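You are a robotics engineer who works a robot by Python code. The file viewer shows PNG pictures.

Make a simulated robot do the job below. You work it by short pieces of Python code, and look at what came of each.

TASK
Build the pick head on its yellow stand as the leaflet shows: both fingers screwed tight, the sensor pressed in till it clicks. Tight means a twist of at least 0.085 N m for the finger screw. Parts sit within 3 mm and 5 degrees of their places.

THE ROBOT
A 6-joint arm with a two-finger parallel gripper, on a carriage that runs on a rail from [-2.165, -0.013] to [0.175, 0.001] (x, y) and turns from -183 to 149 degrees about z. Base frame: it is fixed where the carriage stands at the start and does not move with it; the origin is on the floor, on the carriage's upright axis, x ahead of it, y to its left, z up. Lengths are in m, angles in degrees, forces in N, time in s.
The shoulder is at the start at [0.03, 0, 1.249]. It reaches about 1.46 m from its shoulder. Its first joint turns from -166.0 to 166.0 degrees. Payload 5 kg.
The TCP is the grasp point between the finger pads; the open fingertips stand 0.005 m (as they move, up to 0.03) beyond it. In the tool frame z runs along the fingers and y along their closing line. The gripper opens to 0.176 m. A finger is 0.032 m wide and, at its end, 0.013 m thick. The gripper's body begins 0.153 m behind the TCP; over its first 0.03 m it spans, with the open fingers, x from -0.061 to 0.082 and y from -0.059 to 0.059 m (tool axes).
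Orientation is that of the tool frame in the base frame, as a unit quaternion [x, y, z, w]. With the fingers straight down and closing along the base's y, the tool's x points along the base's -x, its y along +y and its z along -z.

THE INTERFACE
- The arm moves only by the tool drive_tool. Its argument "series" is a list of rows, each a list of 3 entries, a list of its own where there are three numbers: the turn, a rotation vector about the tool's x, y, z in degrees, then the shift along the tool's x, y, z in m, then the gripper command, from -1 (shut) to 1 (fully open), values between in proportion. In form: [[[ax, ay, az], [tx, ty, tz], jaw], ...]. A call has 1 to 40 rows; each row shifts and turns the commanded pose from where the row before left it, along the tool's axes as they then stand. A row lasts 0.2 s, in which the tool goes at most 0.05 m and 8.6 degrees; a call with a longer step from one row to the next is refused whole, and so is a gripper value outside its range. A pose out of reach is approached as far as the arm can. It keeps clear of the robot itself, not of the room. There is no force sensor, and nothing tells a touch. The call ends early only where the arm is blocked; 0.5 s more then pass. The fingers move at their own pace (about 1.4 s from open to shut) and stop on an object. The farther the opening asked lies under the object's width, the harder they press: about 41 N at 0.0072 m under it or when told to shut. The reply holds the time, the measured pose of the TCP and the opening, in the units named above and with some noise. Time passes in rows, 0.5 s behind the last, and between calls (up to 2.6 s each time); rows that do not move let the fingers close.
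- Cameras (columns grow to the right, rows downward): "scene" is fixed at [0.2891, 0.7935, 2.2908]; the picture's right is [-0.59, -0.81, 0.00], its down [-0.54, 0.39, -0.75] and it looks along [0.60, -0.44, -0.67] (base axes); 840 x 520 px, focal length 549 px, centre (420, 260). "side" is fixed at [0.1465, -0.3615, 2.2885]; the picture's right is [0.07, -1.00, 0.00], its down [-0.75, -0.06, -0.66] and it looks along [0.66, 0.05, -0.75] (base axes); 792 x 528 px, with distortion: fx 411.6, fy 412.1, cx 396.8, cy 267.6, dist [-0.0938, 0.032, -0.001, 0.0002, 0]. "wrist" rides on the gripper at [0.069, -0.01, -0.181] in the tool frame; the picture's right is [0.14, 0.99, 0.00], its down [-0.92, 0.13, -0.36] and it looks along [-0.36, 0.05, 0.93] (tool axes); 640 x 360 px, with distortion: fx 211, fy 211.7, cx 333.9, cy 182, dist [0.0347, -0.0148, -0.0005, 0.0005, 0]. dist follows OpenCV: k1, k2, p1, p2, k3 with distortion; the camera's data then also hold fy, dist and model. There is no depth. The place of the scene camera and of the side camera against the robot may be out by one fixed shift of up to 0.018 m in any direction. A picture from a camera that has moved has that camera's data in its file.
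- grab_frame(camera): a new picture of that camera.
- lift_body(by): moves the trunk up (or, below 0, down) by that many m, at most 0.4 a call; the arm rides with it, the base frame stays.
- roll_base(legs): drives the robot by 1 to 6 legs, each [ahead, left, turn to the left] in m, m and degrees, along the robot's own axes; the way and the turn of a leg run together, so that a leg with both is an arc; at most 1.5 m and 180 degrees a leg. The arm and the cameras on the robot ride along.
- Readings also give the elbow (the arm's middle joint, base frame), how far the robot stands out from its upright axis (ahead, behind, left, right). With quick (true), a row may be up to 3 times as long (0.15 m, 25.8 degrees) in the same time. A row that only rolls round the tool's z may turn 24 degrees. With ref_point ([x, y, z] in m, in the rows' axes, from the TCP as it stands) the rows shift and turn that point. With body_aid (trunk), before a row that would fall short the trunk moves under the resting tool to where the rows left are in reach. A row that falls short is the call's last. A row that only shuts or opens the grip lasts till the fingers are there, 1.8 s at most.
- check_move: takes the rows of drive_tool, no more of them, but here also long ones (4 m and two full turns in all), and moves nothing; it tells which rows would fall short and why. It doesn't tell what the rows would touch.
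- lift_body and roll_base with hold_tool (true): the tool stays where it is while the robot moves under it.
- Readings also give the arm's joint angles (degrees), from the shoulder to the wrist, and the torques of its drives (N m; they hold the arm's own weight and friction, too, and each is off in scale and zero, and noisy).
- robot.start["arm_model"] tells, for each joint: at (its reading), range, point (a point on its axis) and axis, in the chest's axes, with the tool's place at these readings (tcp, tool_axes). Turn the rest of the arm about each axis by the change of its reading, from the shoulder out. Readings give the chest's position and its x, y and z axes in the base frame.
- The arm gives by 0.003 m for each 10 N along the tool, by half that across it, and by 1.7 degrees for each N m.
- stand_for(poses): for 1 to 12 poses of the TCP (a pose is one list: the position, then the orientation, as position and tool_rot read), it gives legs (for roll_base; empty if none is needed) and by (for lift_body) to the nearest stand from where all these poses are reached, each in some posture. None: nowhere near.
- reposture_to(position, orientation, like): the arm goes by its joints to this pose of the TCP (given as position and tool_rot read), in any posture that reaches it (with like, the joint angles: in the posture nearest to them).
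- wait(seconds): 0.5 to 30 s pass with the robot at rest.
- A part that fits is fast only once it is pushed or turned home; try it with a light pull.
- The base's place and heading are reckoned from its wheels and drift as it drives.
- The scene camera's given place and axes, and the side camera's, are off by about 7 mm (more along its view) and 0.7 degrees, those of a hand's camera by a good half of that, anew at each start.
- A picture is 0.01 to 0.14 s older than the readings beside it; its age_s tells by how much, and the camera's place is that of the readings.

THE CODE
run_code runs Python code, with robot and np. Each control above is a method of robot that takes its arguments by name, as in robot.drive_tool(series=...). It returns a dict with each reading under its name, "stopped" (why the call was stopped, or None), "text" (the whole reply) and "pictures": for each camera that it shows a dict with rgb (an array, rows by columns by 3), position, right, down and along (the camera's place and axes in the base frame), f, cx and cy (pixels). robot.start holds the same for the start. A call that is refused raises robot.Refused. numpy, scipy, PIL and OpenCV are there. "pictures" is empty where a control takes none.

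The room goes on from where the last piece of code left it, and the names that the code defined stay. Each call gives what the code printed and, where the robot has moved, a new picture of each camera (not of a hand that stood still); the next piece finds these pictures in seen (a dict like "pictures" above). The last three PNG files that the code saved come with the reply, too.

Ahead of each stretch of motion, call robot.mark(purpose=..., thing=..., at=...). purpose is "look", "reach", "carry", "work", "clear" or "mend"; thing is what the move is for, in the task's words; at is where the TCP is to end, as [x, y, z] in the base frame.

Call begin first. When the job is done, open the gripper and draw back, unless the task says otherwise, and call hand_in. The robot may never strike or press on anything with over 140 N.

Request:
begin()

```text
The code runs in /workdir/runs/start0.
t: 0.0
position: [0.1228, -0.6482, 1.1233]
tool_rot: [0.0, 1.0, 0.0, 0.0]
finger_gap: 0.1759
joint angles: [81.8, 27.2, 0.0, 116.0, 0.0, 36.8, -81.8]
joint torques: [0.61, -47.82, 1.48, -9.69, -0.52, 0.81, -0.09]
elbow: [0.0782, -0.3337, 1.8082]
trunk travel left (down, up): [-0.216, 0.134]
robot x, y, heading: [0.0023, -0.0001, -0.1]
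stands out: [0.406, 2.396, 0.355, 0.768]
chest position: [-0.001, -0.0006, 1.2486]
chest axes: [[1.0, 0.0, 0.0], [0.0, 1.0, 0.0], [0.0, 0.0, 1.0]]
at 0 s; pictures: scene, wrist, side
```

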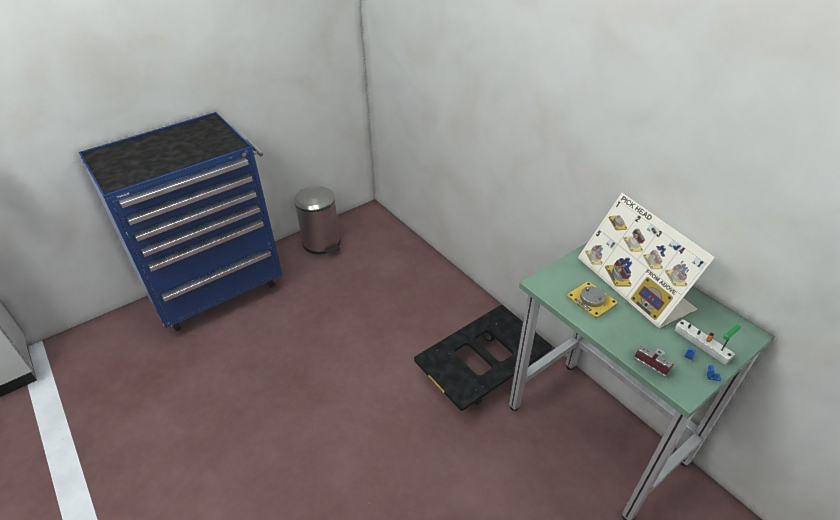

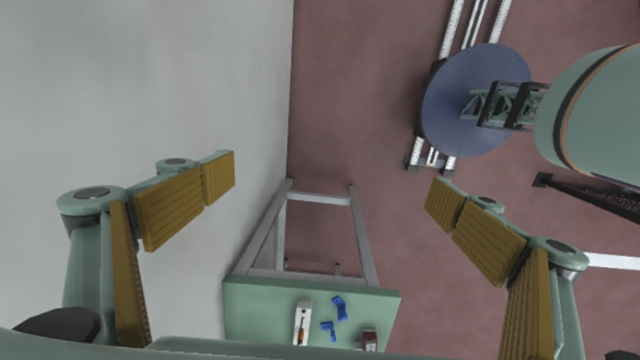

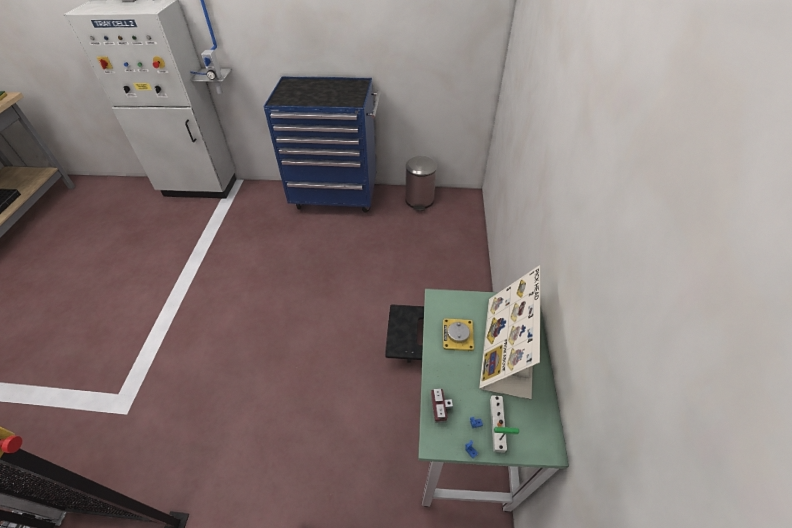

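```python
import numpy as np, cv2, json
from PIL import Image
st=robot.start
for k,v in st.items():
    if k!='pictures': print(k, v)
for c,p in st['pictures'].items():
    print(c,{k:(v if k!='rgb' else v.shape) for k,v in p.items()})
def crop(img,x0,y0,x1,y1,s,name):
    a=img[y0:y1,x0:x1]
    a=cv2.resize(a,None,fx=s,fy=s,interpolation=cv2.INTER_CUBIC)
    Image.fromarray(a).save(name)
crop(st['pictures']['scene']['rgb'],560,180,760,400,5,'a.png')
crop(st['pictures']['side']['rgb'],410,250,580,480,5,'b.png')
```

```text
stopped None
text t: 0.0
position: [0.1228, -0.6482, 1.1233]
tool_rot: [0.0, 1.0, 0.0, 0.0]
finger_gap: 0.1759
joint angles: [81.8, 27.2, 0.0, 116.0, 0.0, 36.8, -81.8]
joint torques: [0.61, -47.82, 1.48, -9.69, -0.52, 0.81, -0.09]
elbow: [0.0782, -0.3337, 1.8082]
trunk travel left (down, up): [-0.216, 0.134]
robot x, y, heading: [0.0023, -0.0001, -0.1]
stands out: [0.406, 2.396, 0.355, 0.768]
chest position: [-0.001, -0.0006, 1.2486]
chest axes: [[1.0, 0.0, 0.0], [0.0, 1.0, 0.0], [0.0, 0.0, 1.0]]
t 0.0
position [0.1228, -0.6482, 1.1233]
tool_rot [0.0, 1.0, 0.0, 0.0]
finger_gap 0.1759
joint angles [81.8, 27.2, 0.0, 116.0, 0.0, 36.8, -81.8]
joint torques [0.61, -47.82, 1.48, -9.69, -0.52, 0.81, -0.09]
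elbow [0.0782, -0.3337, 1.8082]
trunk travel left (down, up) [-0.216, 0.134]
robot x, y, heading [0.0023, -0.0001, -0.1]
stands out [0.406, 2.396, 0.355, 0.768]
chest position [-0.001, -0.0006, 1.2486]
chest axes [[1.0, 0.0, 0.0], [0.0, 1.0, 0.0], [0.0, 0.0, 1.0]]
arm_model {'at': [81.82, 27.2, 0.0, 116.01, -0.01, 36.8, -81.81], 'range': [[-164.0, 164.0], [-84.0, 118.0], [0.0, 0.0], [2.0, 147.0], [-164.0, 164.0], [-115.0, 115.0], [-172.0, 172.0]], 'point': [[0.03, 0.0, -0.178], [0.03, 0.0, 0.0], [0.0427, -0.0882, 0.1733], [0.078, -0.3336, 0.5572], [0.0959, -0.4585, 0.4636], [0.1232, -0.6481, 0.2074], [0.1232, -0.6481, 0.1374]], 'axis': [[0.0, 0.0, -1.0], [0.9898, 0.1423, 0.0], [0.0, 0.0, 0.0], [0.9898, 0.1423, 0.0], [0.0852, -0.5928, -0.8008], [0.9898, 0.1424, -0.0001], [-0.0001, 0.0001, -1.0]], 'slides': [False, False, False, False, False, False, False], 'tcp': [0.1231, -0.6481, -0.1256], 'tool_axes': [[-1.0, -0.0001, 0.0001], [-0.0001, 1.0, 0.0001], [-0.0001, 0.0001, -1.0]]}
scene {'position': array([0.2891, 0.7935, 2.2908]), 'right': array([-0.5874, -0.8093,  0.    ]), 'down': array([-0.5388,  0.3911, -0.7461]), 'along': array([ 0.6038, -0.4383, -0.6658]), 'f': 549.4, 'cx': 420.0, 'cy': 260.0, 'age_s': 0.02, 'rgb': (520, 840, 3)}
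wrist {'position': array([ 0.0556, -0.6574,  1.3045]), 'right': array([-1.374e-01,  9.905e-01,  9.000e-04]), 'down': array([0.9228, 0.1276, 0.3635]), 'along': array([ 0.3599,  0.0508, -0.9316]), 'f': 211.0, 'cx': 333.9, 'cy': 182.0, 'fy': 211.7, 'dist': array([ 0.0347, -0.0148, -0.0005,  0.0005,  0.    ]), 'model': 'radial', 'age_s': 0.045, 'rgb': (360, 640, 3)}
side {'position': array([ 0.1465, -0.3615,  2.2885]), 'right': array([ 0.0735, -0.9973,  0.    ]), 'down': array([-0.751 , -0.0553, -0.658 ]), 'along': array([ 0.6562,  0.0483, -0.753 ]), 'f': 411.6, 'cx': 396.8, 'cy': 267.6, 'fy': 412.1, 'dist': array([-0.0938,  0.032 , -0.001 ,  0.0002,  0.    ]), 'model': 'radial', 'age_s': 0.029, 'rgb': (528, 792, 3)}
at 0 s; pictures: a.png, b.png
```

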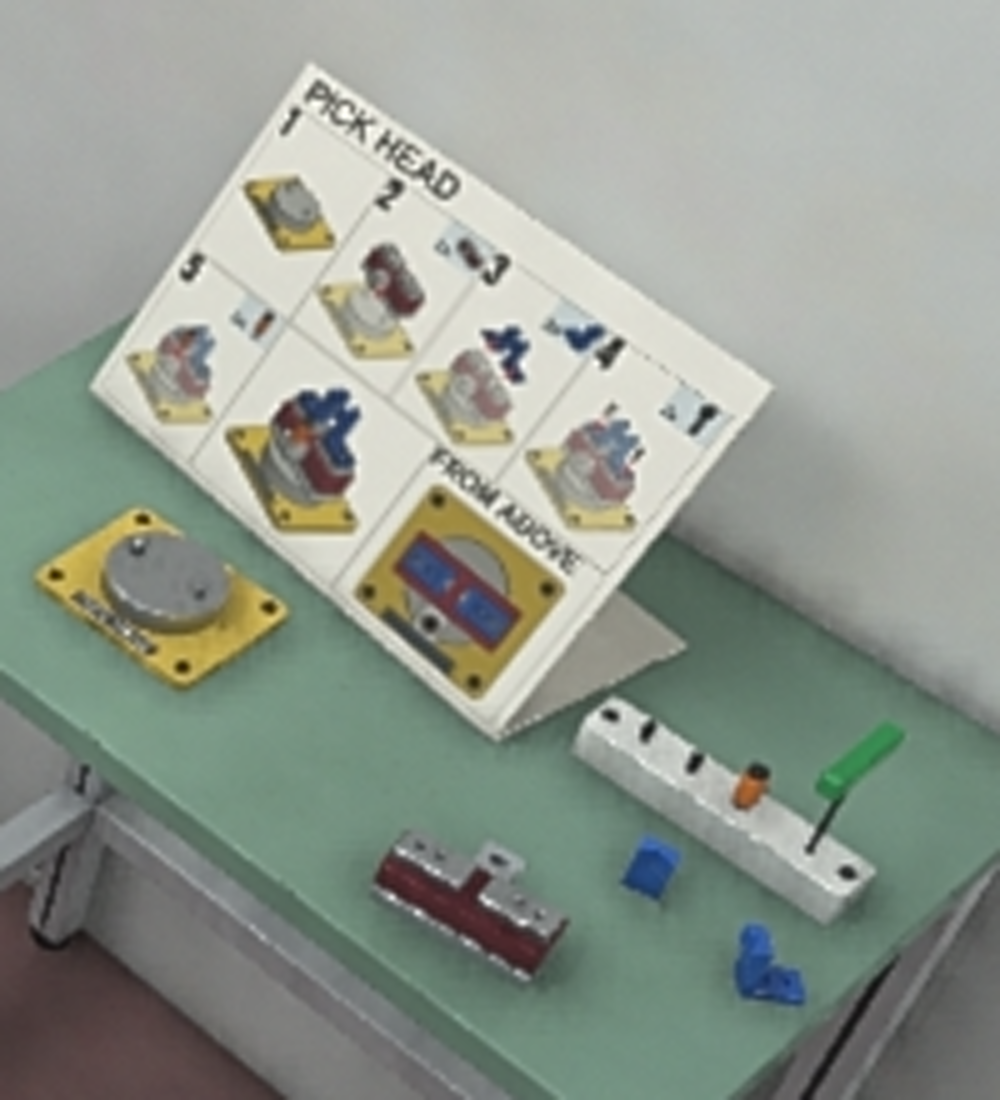

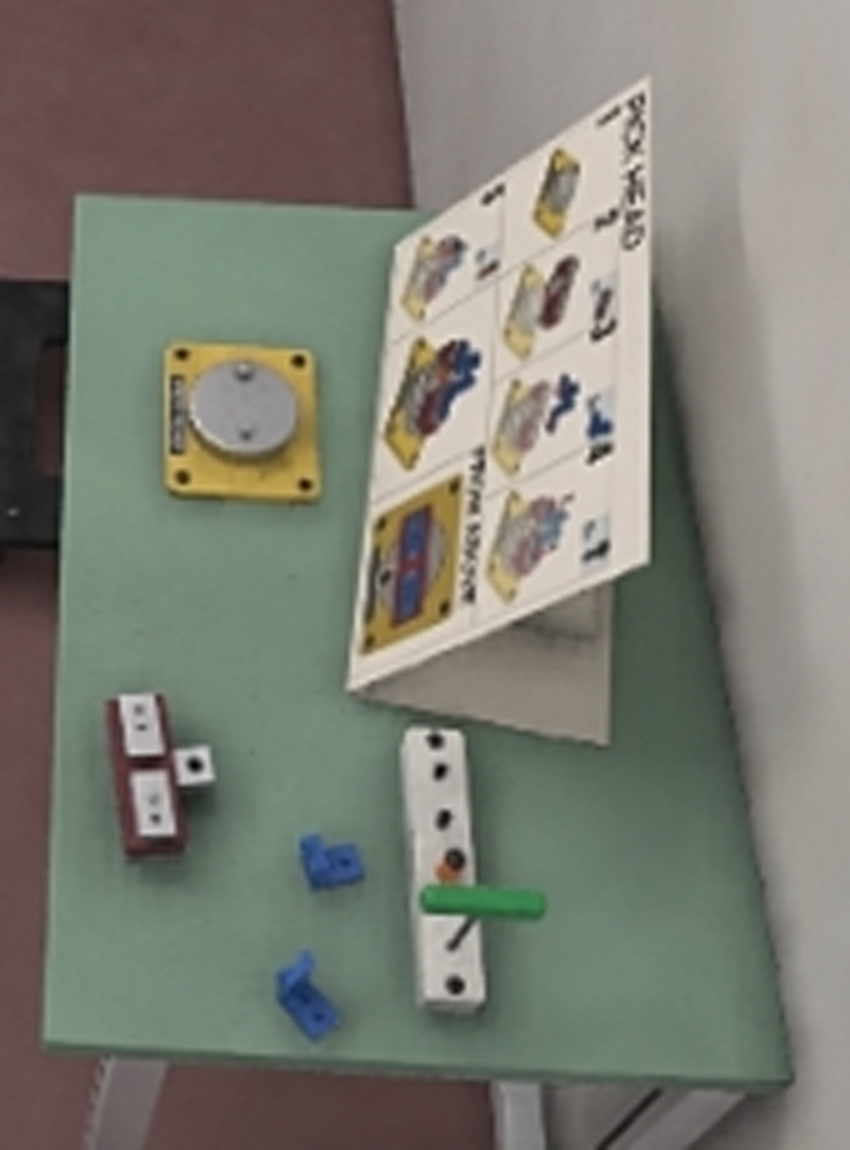

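```python
from scipy.spatial.transform import Rotation as R
from scipy.optimize import least_squares
np.set_printoptions(precision=4,suppress=True)
def grab(cam,n=1):
    ims=[]
    for i in range(n):
        r=robot.grab_frame(camera=cam); p=r['pictures'][cam]; ims.append(p['rgb'].astype(np.float32))
    p=dict(p); p['rgb']=np.clip(np.mean(ims,0)+.5,0,255).astype(np.uint8); p['f32']=np.mean(ims,0)
    p['reading']={k:v for k,v in r.items() if k not in('pictures','text')}
    return p
def KD(p):
    K=np.array([[p['f'],0,p['cx']],[0,p.get('fy',p['f']),p['cy']],[0,0,1.]])
    return K,np.array(p.get('dist',np.zeros(5)),float)
def Rc(p):
    M=np.array([p['right'],p['down'],p['along']],float).T
    U,_,Vt=np.linalg.svd(M); return U@Vt
def ray(p,uv):
    K,D=KD(p)
    xy=cv2.undistortPointsIter(np.array(uv,float).reshape(-1,1,2),K,D,None,None,(3,50,1e-10)).reshape(-1,2)
    d=np.c_[xy,np.ones(len(xy))]@Rc(p).T
    d/=np.linalg.norm(d,axis=1)[:,None]
    return d[0] if np.ndim(uv)==1 else d
def proj(p,X):
    K,D=KD(p)
    Xc=(np.array(X,float).reshape(-1,3)-p['position'])@Rc(p)
    uv=cv2.projectPoints(Xc,np.zeros(3),np.zeros(3),K,D)[0].reshape(-1,2)
    return uv[0] if np.ndim(X)==1 else uv
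def onz(p,uv,z):
    d=ray(p,uv); o=np.array(p['position'])
    if d.ndim==1: return o+d*(z-o[2])/d[2]
    return o+d*((z-o[2])/d[:,2])[:,None]
def tri(obs):
    A=np.zeros((3,3));b=np.zeros(3)
    for p,uv in obs:
        d=ray(p,uv);M=np.eye(3)-np.outer(d,d);A+=M;b+=M@p['position']
    X=np.linalg.solve(A,b)
    return X,[np.round(proj(p,X)-uv,1) for p,uv in obs]
S0=grab('scene',12); D0=grab('side',12); W0=grab('wrist',6)
print(S0['reading']['t'])
def cropg(p,x0,y0,x1,y1,s,name,grid=10,pts=None,gain=1):
    img=p['rgb'] if isinstance(p,dict) else p
    a=img[y0:y1,x0:x1]
    if gain!=1: a=np.clip(a.astype(float)*gain,0,255).astype(np.uint8)
    a=cv2.resize(a,None,fx=s,fy=s,interpolation=cv2.INTER_CUBIC).copy()
    if grid:
        for x in range((x0//grid+1)*grid,x1,grid):
            X=int((x-x0+.5)*s); cv2.line(a,(X,0),(X,8),(255,255,0),1); cv2.putText(a,str(x),(X-12,20),0,.38,(255,255,0),1)
        for y in range((y0//grid+1)*grid,y1,grid):
            Y=int((y-y0+.5)*s); cv2.line(a,(0,Y),(8,Y),(255,255,0),1); cv2.putText(a,str(y),(10,Y+4),0,.38,(255,255,0),1)
    if pts is not None:
        for u,v in np.reshape(pts,(-1,2)):
            cv2.drawMarker(a,(int(round((u-x0+.5)*s-.5)),int(round((v-y0+.5)*s-.5))),(255,0,255),cv2.MARKER_CROSS,9,1)
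    Image.fromarray(a).save(name)
cropg(S0,570,185,720,335,8,'a.png')
cropg(S0,620,300,760,400,8,'b.png')
cropg(D0,420,370,540,470,10,'c.png')
```

```text
Traceback (most recent call last):
  File "code2", line 40, in <module>
    print(S0['reading']['t'])
          ~~~~~~~~~~~~~^^^^^
KeyError: 't'
at 0 s; pictures: none, as the robot has not moved
```

```python
print(S0['reading'])
def cropg(p,x0,y0,x1,y1,s,name,grid=10,pts=None,gain=1):
    img=p['rgb'] if isinstance(p,dict) else p
    a=img[y0:y1,x0:x1]
    if gain!=1: a=np.clip(a.astype(float)*gain,0,255).astype(np.uint8)
    a=cv2.resize(a,None,fx=s,fy=s,interpolation=cv2.INTER_CUBIC).copy()
    if grid:
        for x in range((x0//grid+1)*grid,x1,grid):
            X=int((x-x0+.5)*s); cv2.line(a,(X,0),(X,8),(255,255,0),1); cv2.putText(a,str(x),(X-12,20),0,.38,(255,255,0),1)
        for y in range((y0//grid+1)*grid,y1,grid):
            Y=int((y-y0+.5)*s); cv2.line(a,(0,Y),(8,Y),(255,255,0),1); cv2.putText(a,str(y),(10,Y+4),0,.38,(255,255,0),1)
    if pts is not None:
        for u,v in np.reshape(pts,(-1,2)):
            cv2.drawMarker(a,(int(round((u-x0+.5)*s-.5)),int(round((v-y0+.5)*s-.5))),(255,0,255),cv2.MARKER_CROSS,9,1)
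    Image.fromarray(a).save(name)
cropg(S0,560,185,720,335,7,'a.png')
cropg(S0,620,300,760,400,8,'b.png')
cropg(D0,420,370,540,470,10,'c.png')
```

```text
{'stopped': None, 'taken': ''}
at 0 s; pictures: a.png, b.png, c.png
```

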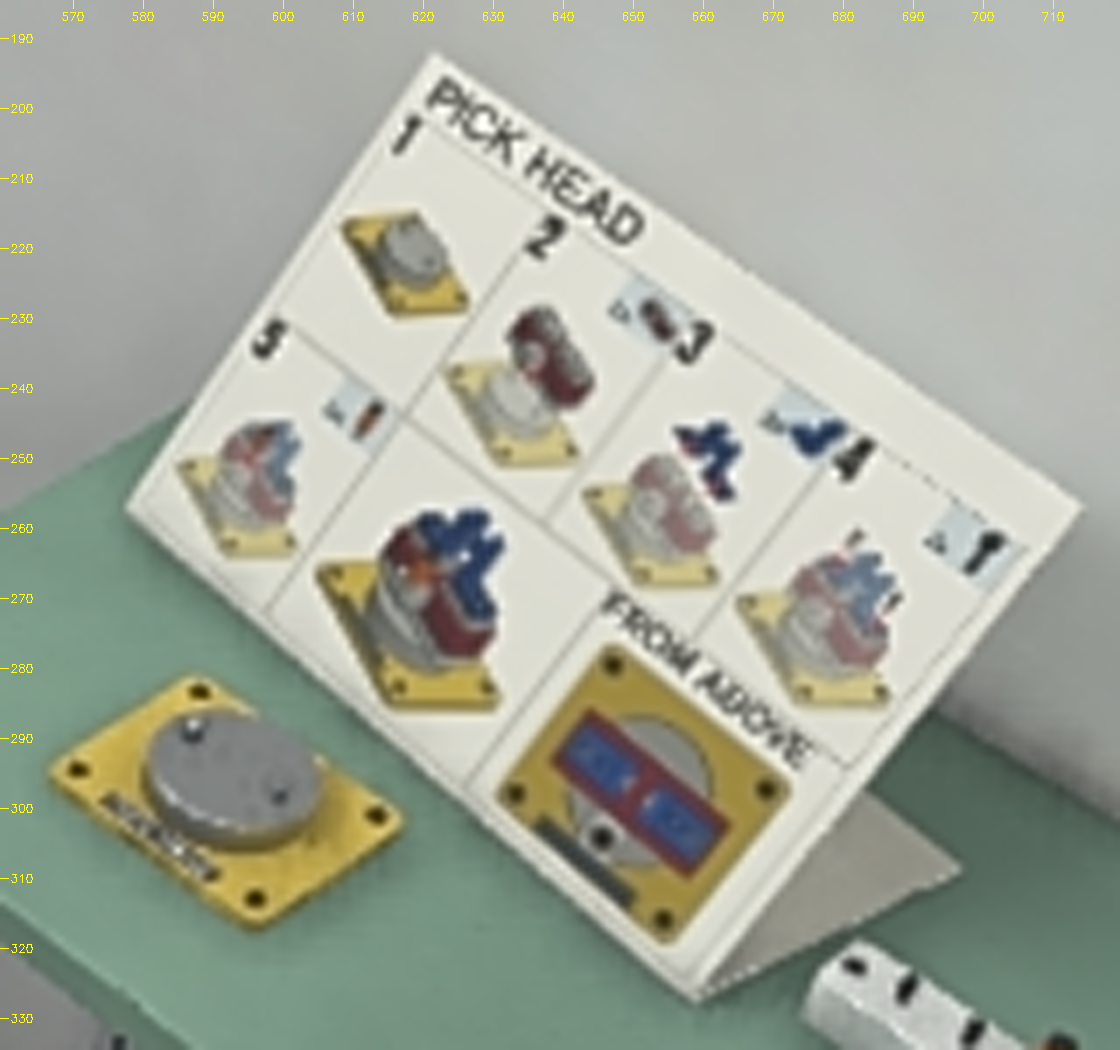

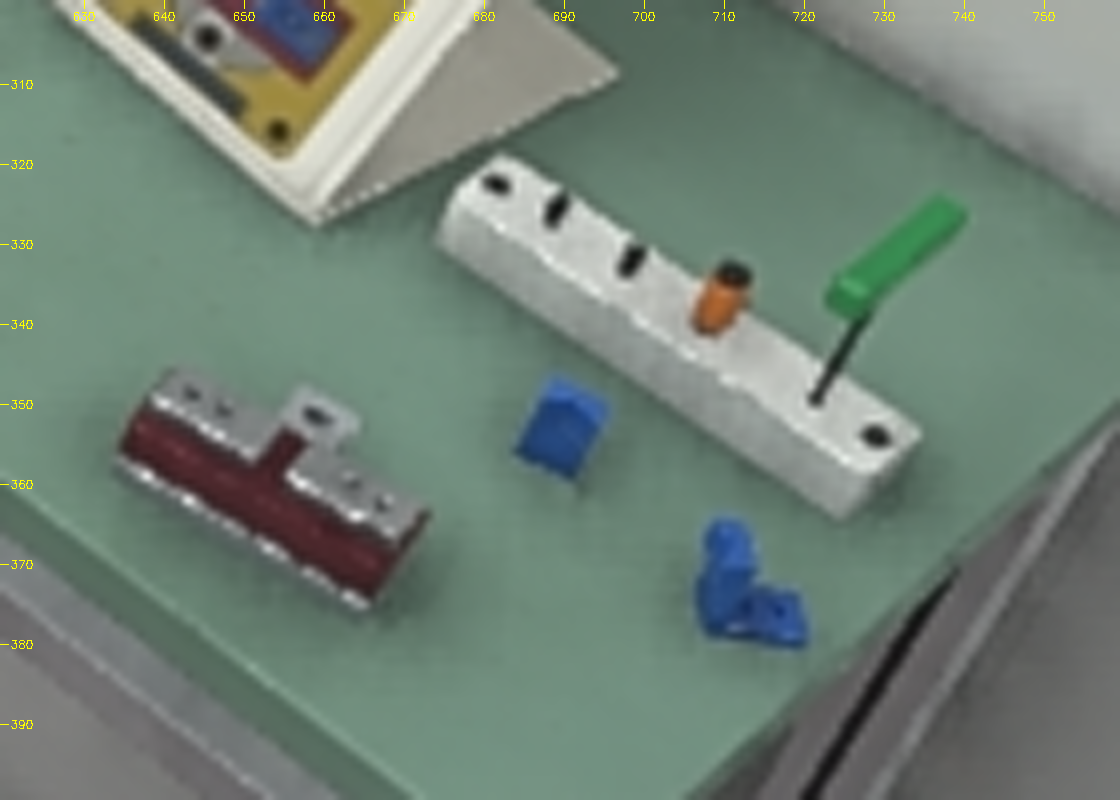

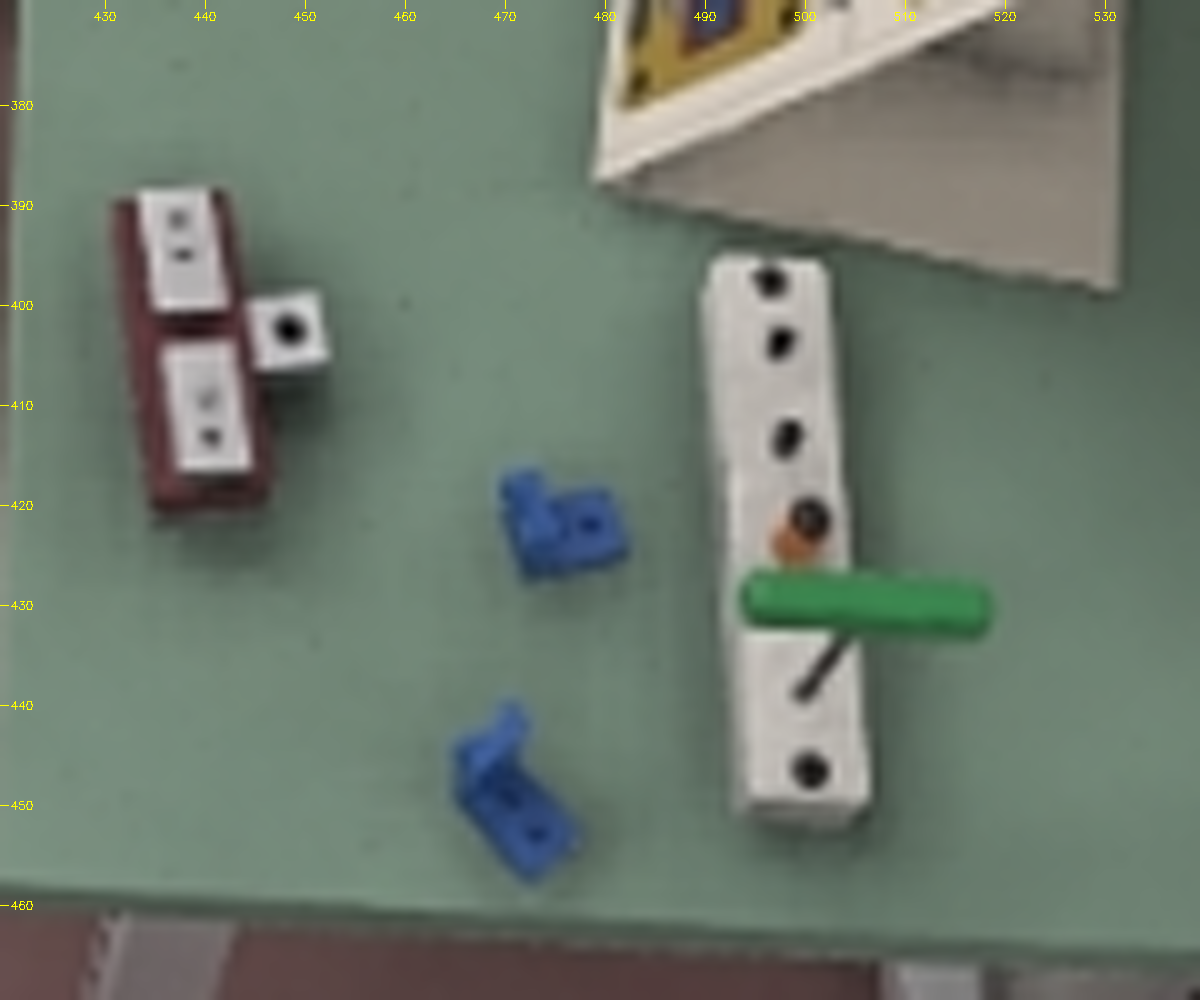

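```python
cropg(D0,415,280,500,365,12,'a.png')
cropg(W0,210,260,420,360,6,'b.png')
pairs={
'rackhole_far':((681.5,322.5),(496.5,397.6)),
'rackhole_near':((729,354),(500.6,446.5)),
'keybase':((721.5,349.5),(499.7,439)),
'sensor_top':((711.2,333.6),(500.6,421.3)),
'screw1':((689.2,325.5),(497.6,403.7)),
'screw2':((698.5,332),(498.3,413.3)),
'bodyhole':((659,351.3),(448.5,402.4)),
'leaf_corner':((659,327.3),(479,387.5)),
'leaf_back':((697,308.5),(531,398.5)),
'handle':((731.5,331),(506,429.7)),
'body_h1':((643.5,348.5),(437.4,391.3)),
'body_h2':((647.5,351),(437.8,394.9)),
'body_h3':((663.7,360),(440.2,409.4)),
'body_h4':((667.5,362.3),(440.6,413.2)),
}
for k,(a,b) in pairs.items():
    print(k,*tri([(S0,a),(D0,b)]))
```

```text
rackhole_far [ 0.7844 -0.6768  0.8733] [array([0.2, 0.3]), array([ 0. , -0.3])]
rackhole_near [ 0.6094 -0.6773  0.8778] [array([0.5, 0.7]), array([ 0.1, -0.8])]
keybase [ 0.6348 -0.6765  0.8761] [array([0.5, 0.6]), array([ 0.1, -0.7])]
sensor_top [ 0.6848 -0.6772  0.9077] [array([0.4, 0.6]), array([ 0.1, -0.7])]
screw1 [ 0.7578 -0.6772  0.8819] [array([0.2, 0.3]), array([ 0. , -0.4])]
screw2 [ 0.7223 -0.677   0.8818] [array([0.2, 0.3]), array([ 0. , -0.4])]
bodyhole [ 0.7511 -0.5018  0.8804] [array([0., 0.]), array([ 0., -0.])]
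leaf_corner [ 0.8273 -0.6184  0.8517] [array([-0.3, -0.4]), array([-0.1,  0.4])]
leaf_back [ 0.8024 -0.8124  0.8426] [array([0.2, 0.4]), array([ 0. , -0.4])]
handle [ 0.6368 -0.6801  0.9629] [array([0.6, 0.7]), array([ 0.1, -0.8])]
body_h1 [ 0.7847 -0.4608  0.8918] [array([-0.1, -0.2]), array([-0. ,  0.2])]
body_h2 [ 0.7707 -0.4623  0.8923] [array([-0.2, -0.2]), array([-0. ,  0.2])]
body_h3 [ 0.7166 -0.4713  0.8947] [array([-0.1, -0.1]), array([-0. ,  0.2])]
body_h4 [ 0.7035 -0.4728  0.8949] [array([-0., -0.]), array([-0.,  0.])]
at 0 s; pictures: a.png, b.png
```

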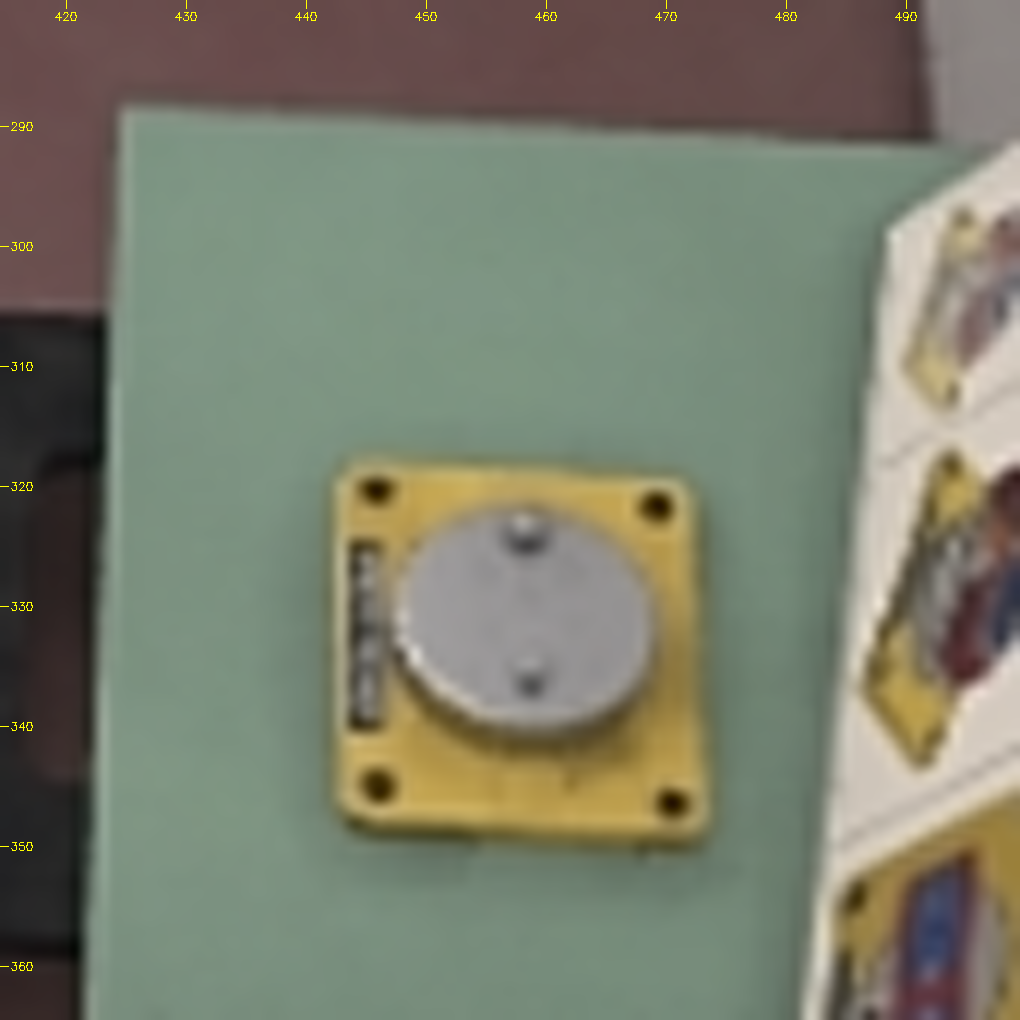

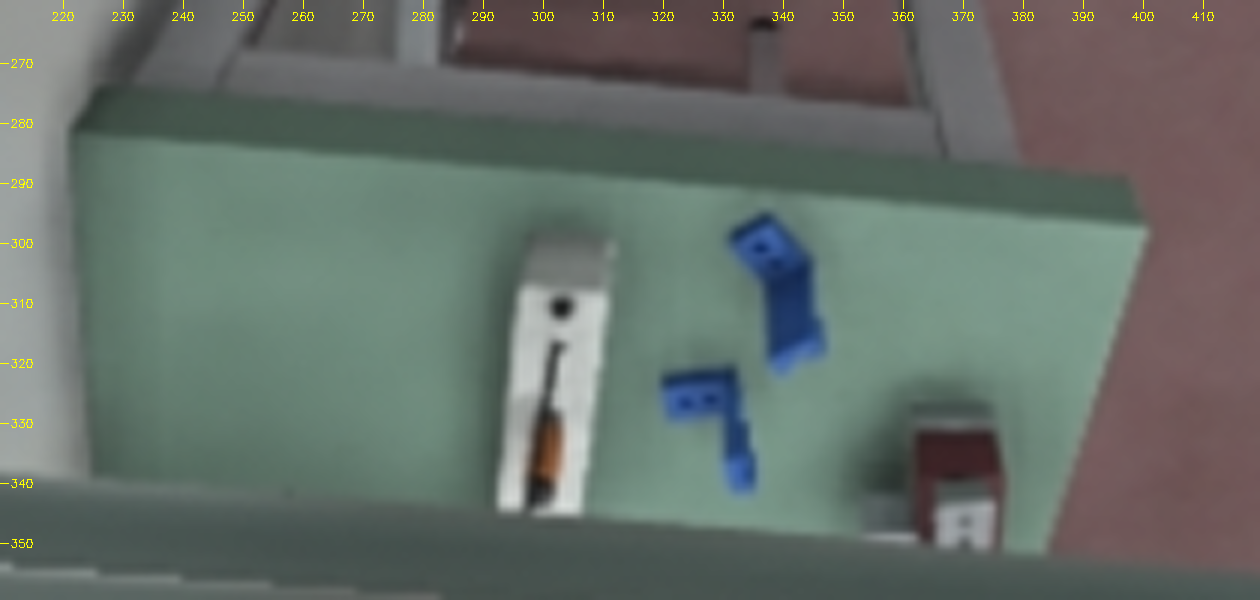

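```python
pairs={
'st_FL':((570.7,294.4),(445.9,320.3)),
'st_BL':((588.2,283.3),(469.3,321.6)),
'st_BR':((613.4,301),(470.6,346.4)),
'st_FR':((596,313),(446,345)),
'pin_far':((587,289),(458.3,324)),
'pin_near':((599.6,298),(458.7,336.3)),
'leaf_bl':((577.5,257.3),(488.4,298.7)),
'leaf_tl':((621.3,192),(539.8,264.8)),
'leaf_tr':((714.3,257),(539.8,362.8)),
'tab_fl':((519,284),(424.6,288.2)),
'tab_fr':((686,414),(418.8,458)),
'tab_br':((774,337),(568,465.5)),
}
for k,(a,b) in pairs.items():
    print(k,*tri([(S0,a),(D0,b)]))
print(tri([(S0,(729,354)),(D0,(500.6,446.5)),(W0,(303,310.5))]))
print(tri([(S0,(667.5,362.3)),(D0,(440.6,413.2)),(W0,(370.3,346.5))]))
print(robot.stand_for(poses=[[1.05,-0.55,0.9,0,1,0,0],[1.05,-0.55,1.08,0,1,0,0],[0.6,-0.6,0.85,0,1,0,0],[0.63,-0.68,1.08,0,1,0,0]]))
```

```text
st_FL [ 1.1204 -0.4953  0.8486] [array([-0.4, -0.8]), array([-0.1,  0.7])]
st_BL [ 1.122  -0.5934  0.8477] [array([-0.3, -0.6]), array([-0.1,  0.6])]
st_BR [ 1.0037 -0.5941  0.8491] [array([-0.2, -0.3]), array([-0.1,  0.3])]
st_FR [ 1.0012 -0.4953  0.8511] [array([-0.3, -0.6]), array([-0.1,  0.6])]
pin_far [ 1.0909 -0.5439  0.8714] [array([-0.3, -0.7]), array([-0.1,  0.7])]
pin_near [ 1.0323 -0.5443  0.8721] [array([-0.3, -0.6]), array([-0.1,  0.6])]
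leaf_bl [ 1.2544 -0.684   0.8379] [array([-0.3, -0.8]), array([-0.1,  0.8])]
leaf_tl [ 1.2408 -0.8421  1.0943] [array([-0.1, -0.3]), array([-0.1,  0.3])]
leaf_tr [ 0.8118 -0.7771  1.0999] [array([0.4, 0.7]), array([ 0.1, -0.8])]
tab_fl [ 1.2947 -0.4009  0.8266] [array([-0.9, -2.2]), array([-0.3,  2. ])]
tab_fr [ 0.5673 -0.4058  0.8335] [array([0.5, 0.7]), array([ 0.1, -0.7])]
tab_br [ 0.5693 -0.9108  0.8391] [array([0.5, 0.5]), array([ 0. , -0.7])]
(array([ 0.6072, -0.6711,  0.8844]), [array([0.8, 0.7]), array([-1.3, -0.9]), array([-1.5,  0.2])])
(array([ 0.7   , -0.4669,  0.9024]), [array([0.5, 0.1]), array([-1.5,  0. ]), array([-1.7,  0.3])])
{'stopped': None, 'text': 'legs: [[0.1709, 0.001, 0.0]]\nby: 0.0', 'legs': [[0.1709, 0.001, 0.0]], 'by': 0.0, 'pictures': {}}
at 0 s; pictures: scene, wrist, side
```

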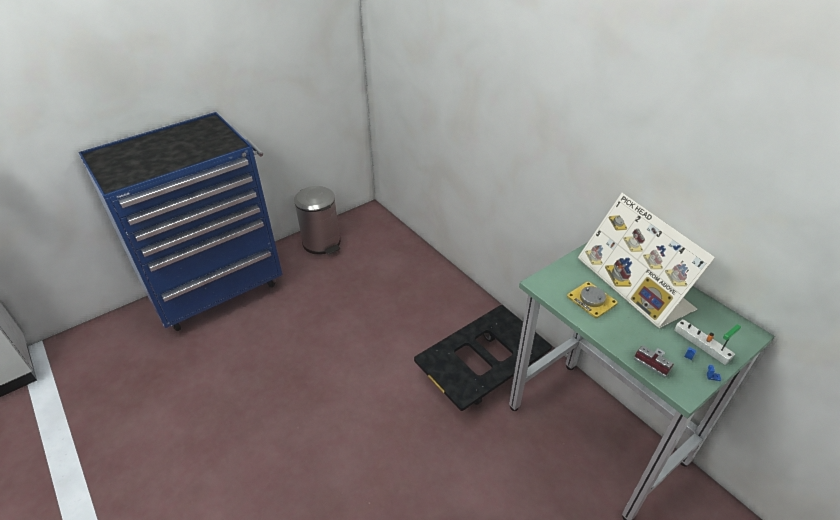

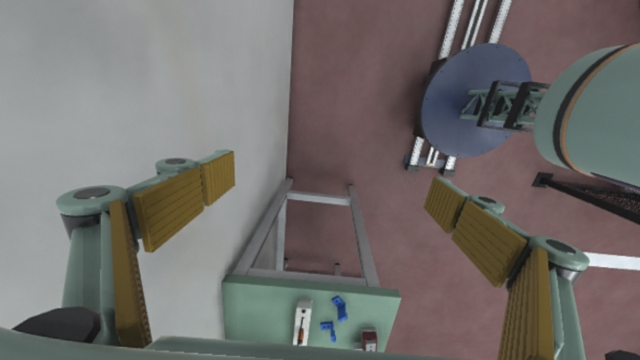

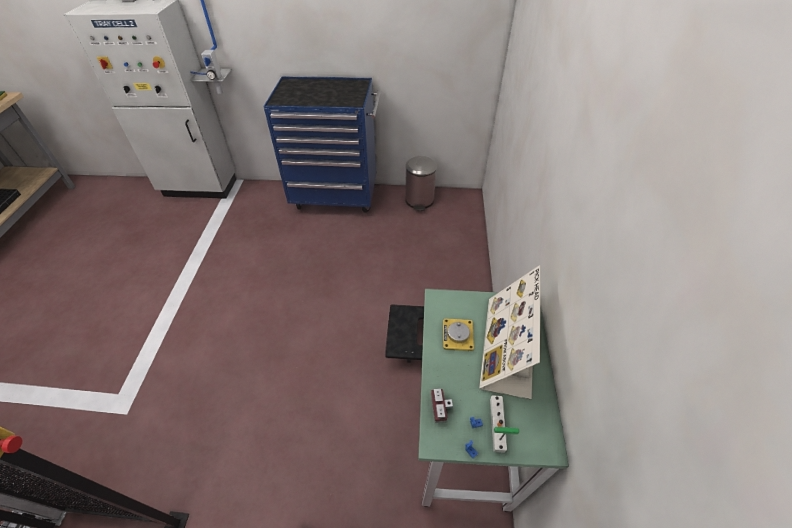

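```python
S1=grab('scene',30)
src=np.float32([(621.3,192),(714.3,257),(659,327.3),(577.5,257.3)])
dst=np.float32([(0,0),(1300,0),(1300,900),(0,900)])
H=cv2.getPerspectiveTransform(src,dst)
f=S1['f32']; f=np.clip(f+1.0*(f-cv2.GaussianBlur(f,(0,0),0.8)),0,255).astype(np.uint8)
Image.fromarray(cv2.warpPerspective(f,H,(1300,900),flags=cv2.INTER_LANCZOS4)).save('a.png')
```

```text
at 0 s; pictures: a.png
```

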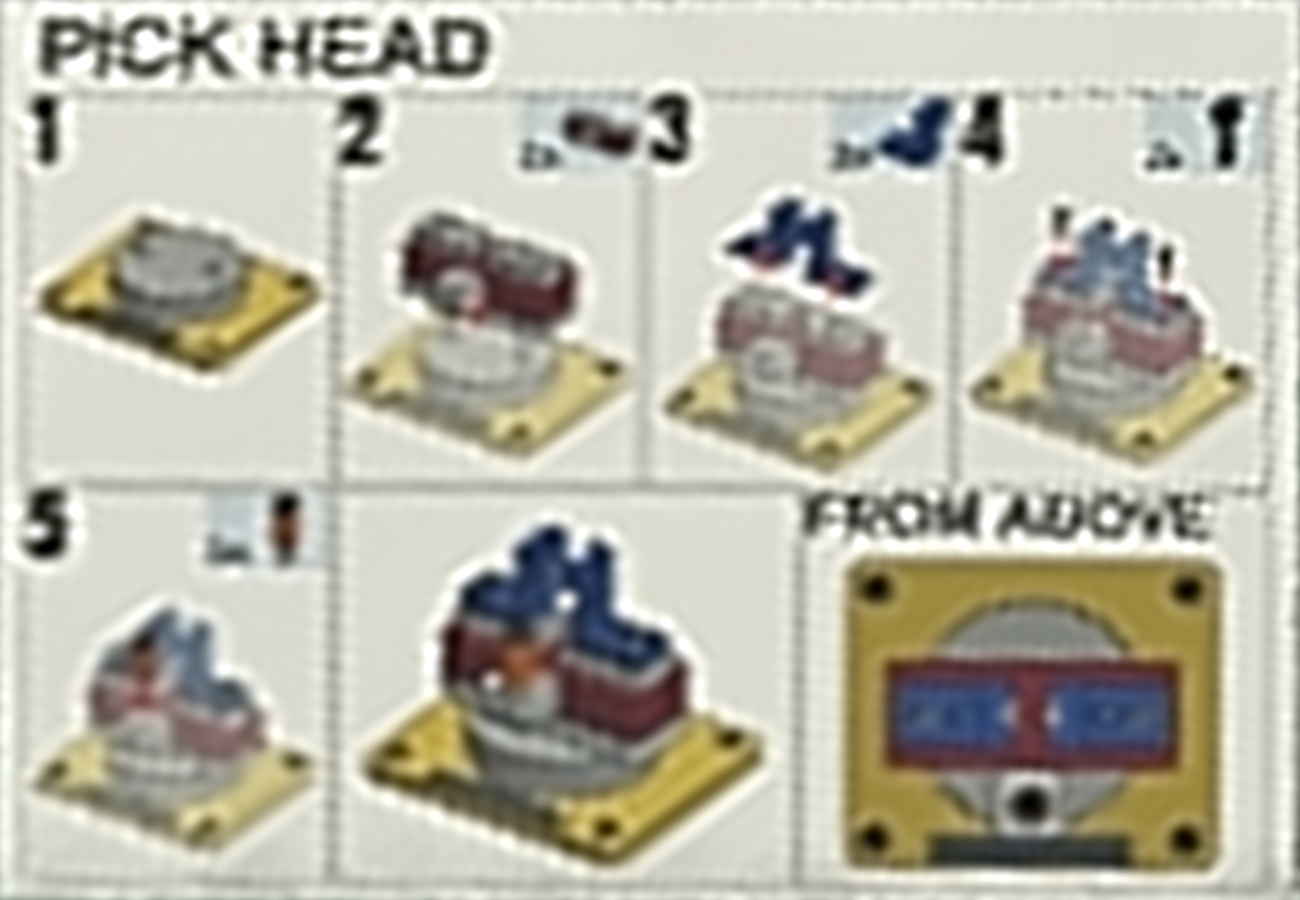

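```python
R0=R.from_quat([0,1,0,0])
def Ryaw(psi): return R.from_euler('z',psi,degrees=True)*R0
def yaw_of(Rm):
    x=Rm.apply([1,0,0]); return np.degrees(np.arctan2(-x[1],-x[0]))
GAPMAX=0.176
def jaw(g): return float(np.clip(2*g/GAPMAX-1,-1,1))
C={'p':np.array(st['position']),'psi':0.0,'g':0.176,'R':R0}
LOG=[]
def rows_from(poses,p0=None,Rp=None):
    p=C['p'] if p0 is None else p0; Rp=C['R'] if Rp is None else Rp
    rows=[]
    for q,Rq,g in poses:
        t=Rp.inv().apply(q-p); r=(Rp.inv()*Rq).as_rotvec(degrees=True)
        rows.append([[float(x) for x in r],[float(x) for x in t],jaw(g)])
        p,Rp=q,Rq
    return rows
def plan(wps,vmax=0.04,wmax=8.0,nmin=2,ease=True):
    # wps: list of (pos,psi,gap); rounded polyline in (x,y,z,psi), gap changes along it
    P=np.array([[*C['p'],C['psi'],C['g']]]+[[*w[0],w[1],w[2]] for w in wps],float)
    seg=np.maximum(np.linalg.norm(np.diff(P[:,:3],axis=0),axis=1)/vmax,np.abs(np.diff(P[:,3]))/wmax)+1e-6
    s=np.r_[0,np.cumsum(seg)]
    ramp=min(2.0,s[-1]) if ease else 0
    n=max(nmin,int(np.ceil(s[-1]+ramp)))
    tt=np.linspace(0,1,2001); a=min(0.5,ramp/n) if ease else 1e-6
    v=np.clip(np.minimum(tt,1-tt)/max(a,1e-6),0,1); u=np.cumsum(v); u=(u-u[0])/(u[-1]-u[0])
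    ss=np.interp(np.arange(1,n+1)/n,tt,u)*s[-1]
    return np.array([np.interp(ss,s,P[:,i]) for i in range(5)]).T
def show(r):
    Rm=R.from_quat(r['tool_rot']); z=Rm.apply([0,0,1])
    print('t',r['t'],'pos',np.array(r['position']),'dev mm',np.round((np.array(r['position'])-C['p'])*1e3,1),'yaw %.2f (cmd %.2f)'%(yaw_of(Rm),C['psi']),'tilt',np.round(np.degrees(z[:2]),2),'gap',r['finger_gap'],'stop',r['stopped'])
    print('   q',r['joint angles'],'tau',r['joint torques'])
def runQ(Q,check=False,quiet=False):
    global LAST
    for i in range(0,len(Q),40):
        q=Q[i:i+40]
        poses=[(x[:3],Ryaw(x[3]),x[4]) for x in q]
        rows=rows_from(poses)
        if check:
            print(len(rows),'rows:',robot.check_move(series=rows)['text']); return
        r=robot.drive_tool(series=rows)
        C.update(p=q[-1][:3].copy(),psi=float(q[-1][3]),g=float(q[-1][4]),R=Ryaw(q[-1][3]))
        LAST=r; LOG.append((dict(C),{k:v for k,v in r.items() if k!='pictures'}))
        if not quiet: show(r)
        if r['stopped']: print(r['text']); return r
    return r
def go(wps,check=False,quiet=False,**k): return runQ(plan(wps,**k),check,quiet)
cropg(W0,100,130,300,300,6,'a.png'); cropg(W0,400,150,600,320,6,'b.png')
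# finger tips in the tool frame from the wrist picture
Rt=R.from_quat(st['tool_rot']); 
camT=Rt.inv().apply(W0['position']-np.array(st['position'])); print(camT, Rt.inv().as_matrix()@Rc(W0))
for uv,y in [((233.5,150.5),-.088),((235,184),-.088),((434.5,177),.088),((424,207),.088),((201,165),-.088),((206,205),-.088)]:
    d=Rt.inv().apply(ray(W0,uv)); print(uv,camT+d*(y-camT[1])/d[1])
go([((0.55,-0.55,1.06),40,0.176),((0.745,-0.467,1.0),98.4,0.15)],check=True)
```

```text
[ 0.0672 -0.0092 -0.1812] [[ 0.1374 -0.9228 -0.3599]
 [ 0.9905  0.1276  0.0508]
 [-0.0009 -0.3635  0.9316]]
(233.5, 150.5) [ 0.015  -0.088  -0.0031]
(235, 184) [-0.0161 -0.088  -0.0025]
(434.5, 177) [ 0.0157  0.088  -0.0043]
(424, 207) [-0.0148  0.088  -0.0035]
(201, 165) [ 0.0163 -0.088  -0.0499]
(206, 205) [-0.0134 -0.088  -0.0484]
21 rows: every row is in reach
at 0 s; pictures: scene, wrist, side, a.png, b.png
```

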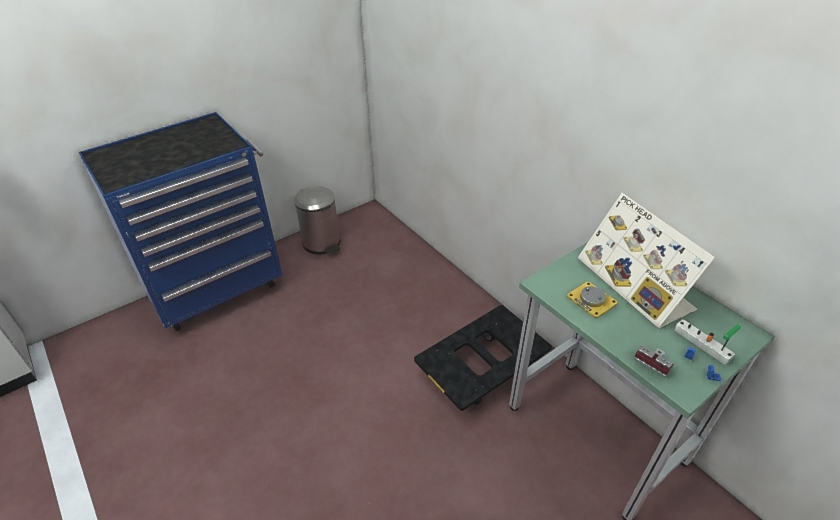

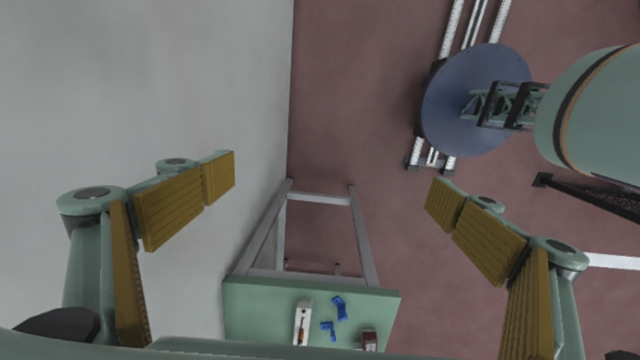

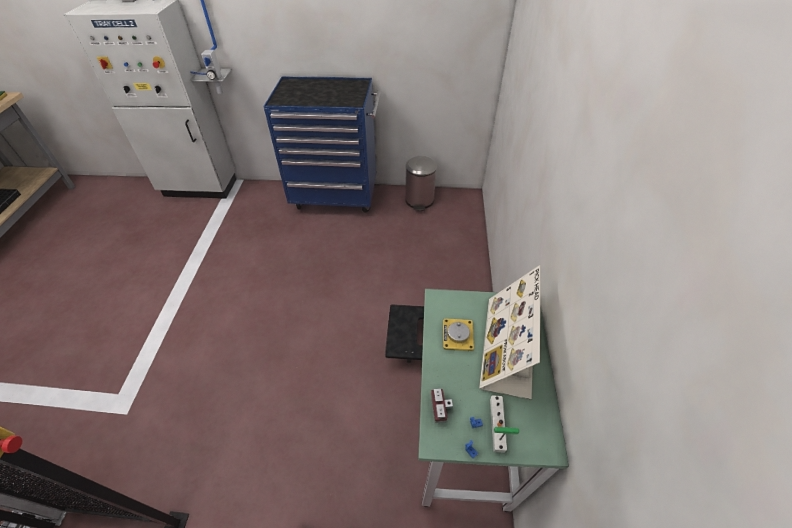

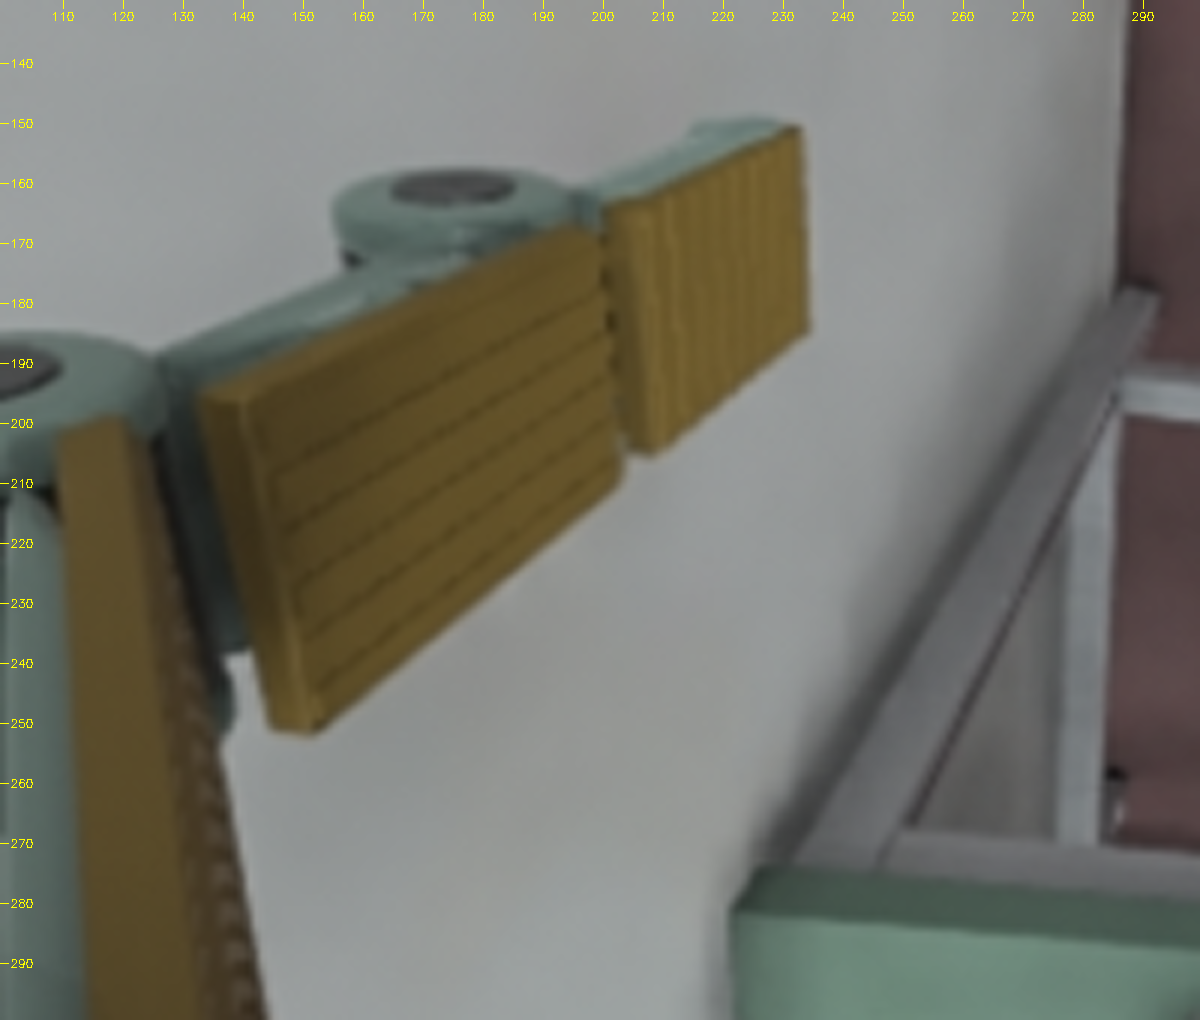

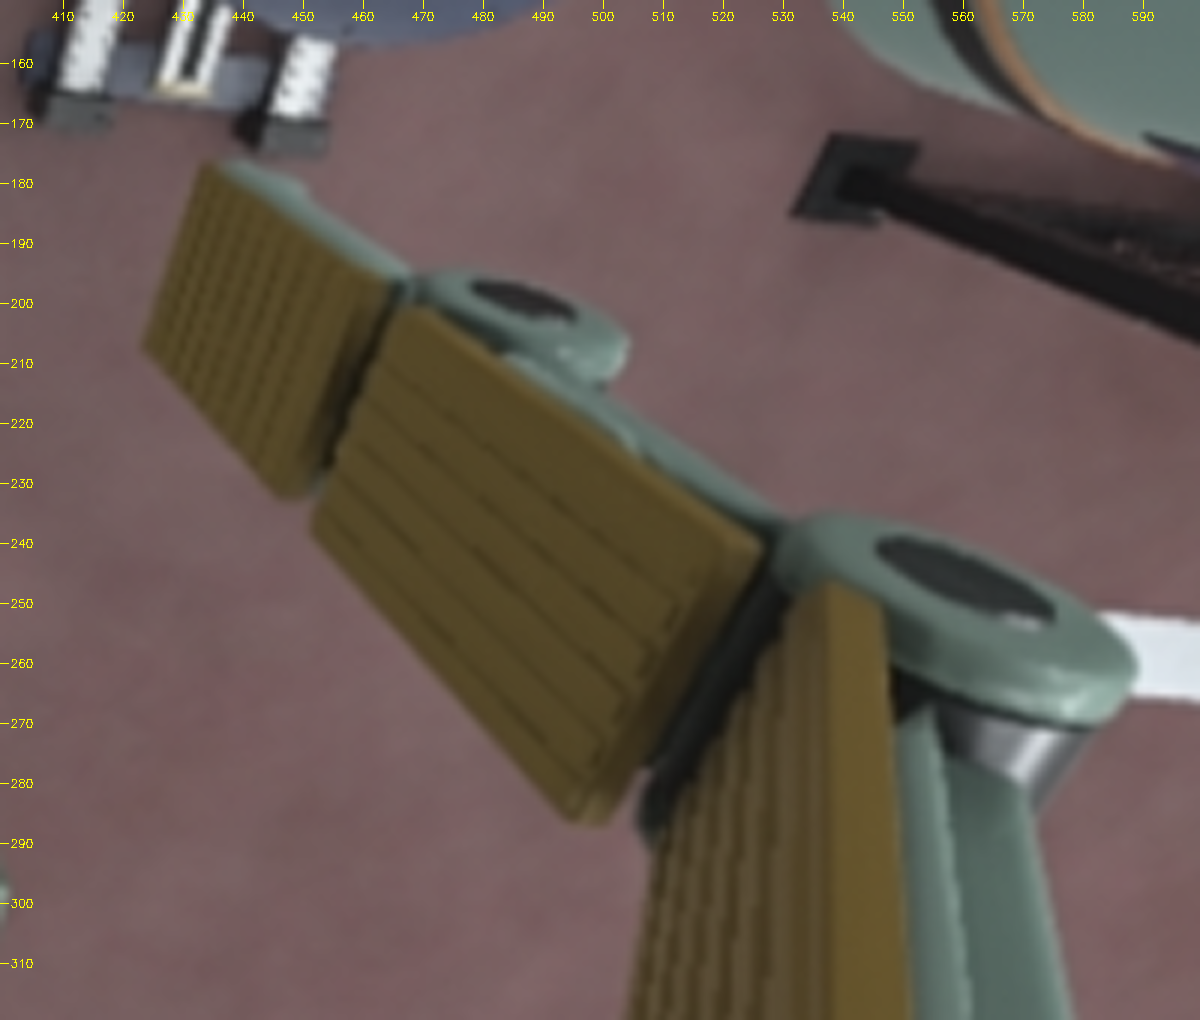

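```python
VIEWS={}
def snap(name,n=8):
    p=grab('wrist',n); p['C']=dict(C); p['last']={k:v for k,v in LAST.items() if k!='pictures'}
    p['tcp']=np.array(LAST['position']); p['Rt']=R.from_quat(LAST['tool_rot'])
    VIEWS[name]=p
    print(name,'cam in tool',p['Rt'].inv().apply(p['position']-p['tcp']),'cmd-based',C['R'].inv().apply(p['position']-C['p']))
    return p
robot.mark(purpose='reach',thing='pick head body',at=[0.745,-0.467,0.88])
r=robot.roll_base(legs=[[0.1709,0.001,0.0]]); print(r['text']); LAST=r
C['p']=np.array(r['position']); C['psi']=yaw_of(R.from_quat(r['tool_rot'])); C['R']=Ryaw(C['psi'])
snap('roll')
r=go([((0.60,-0.545,1.03),40,0.165)])
p=snap('w1')
cropg(p,0,0,640,360,2,'a.png',grid=20)
```

```text
t: 1.6
position: [0.2916, -0.6461, 1.1242]
tool_rot: [-0.001, 1.0, 0.0, -0.001]
finger_gap: 0.1759
joint angles: [81.8, 27.2, 0.0, 116.0, -0.1, 36.8, -81.7]
joint torques: [-0.25, -47.85, 1.1, -10.04, -0.62, 0.96, 0.02]
elbow: [0.2479, -0.3322, 1.8091]
trunk travel left (down, up): [-0.216, 0.134]
robot x, y, heading: [0.1671, 0.0024, -0.2]
stands out: [0.247, 2.565, 0.355, 0.768]
chest position: [0.1684, 0.0017, 1.2492]
chest axes: [[1.0, 0.0001, 0.0], [-0.0001, 1.0, -0.0001], [0.0, 0.0001, 1.0]]
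roll cam in tool [ 0.0671 -0.0101 -0.1798] cmd-based [ 0.0667 -0.0101 -0.1799]
t 4.4 pos [ 0.6002 -0.547   1.0301] dev mm [ 0.2 -2.   0.1] yaw 39.73 (cmd 40.00) tilt [-0.33  0.25] gap 0.1655 stop None
   q [53.7, 35.5, 0.0, 115.5, -0.2, 29.3, -93.2] tau [0.8, -53.4, 1.77, -8.66, -0.4, 1.13, 0.09]
w1 cam in tool [ 0.0666 -0.0101 -0.1806] cmd-based [ 0.0675 -0.0127 -0.1807]
at 4 s; pictures: scene, wrist, side, a.png
```

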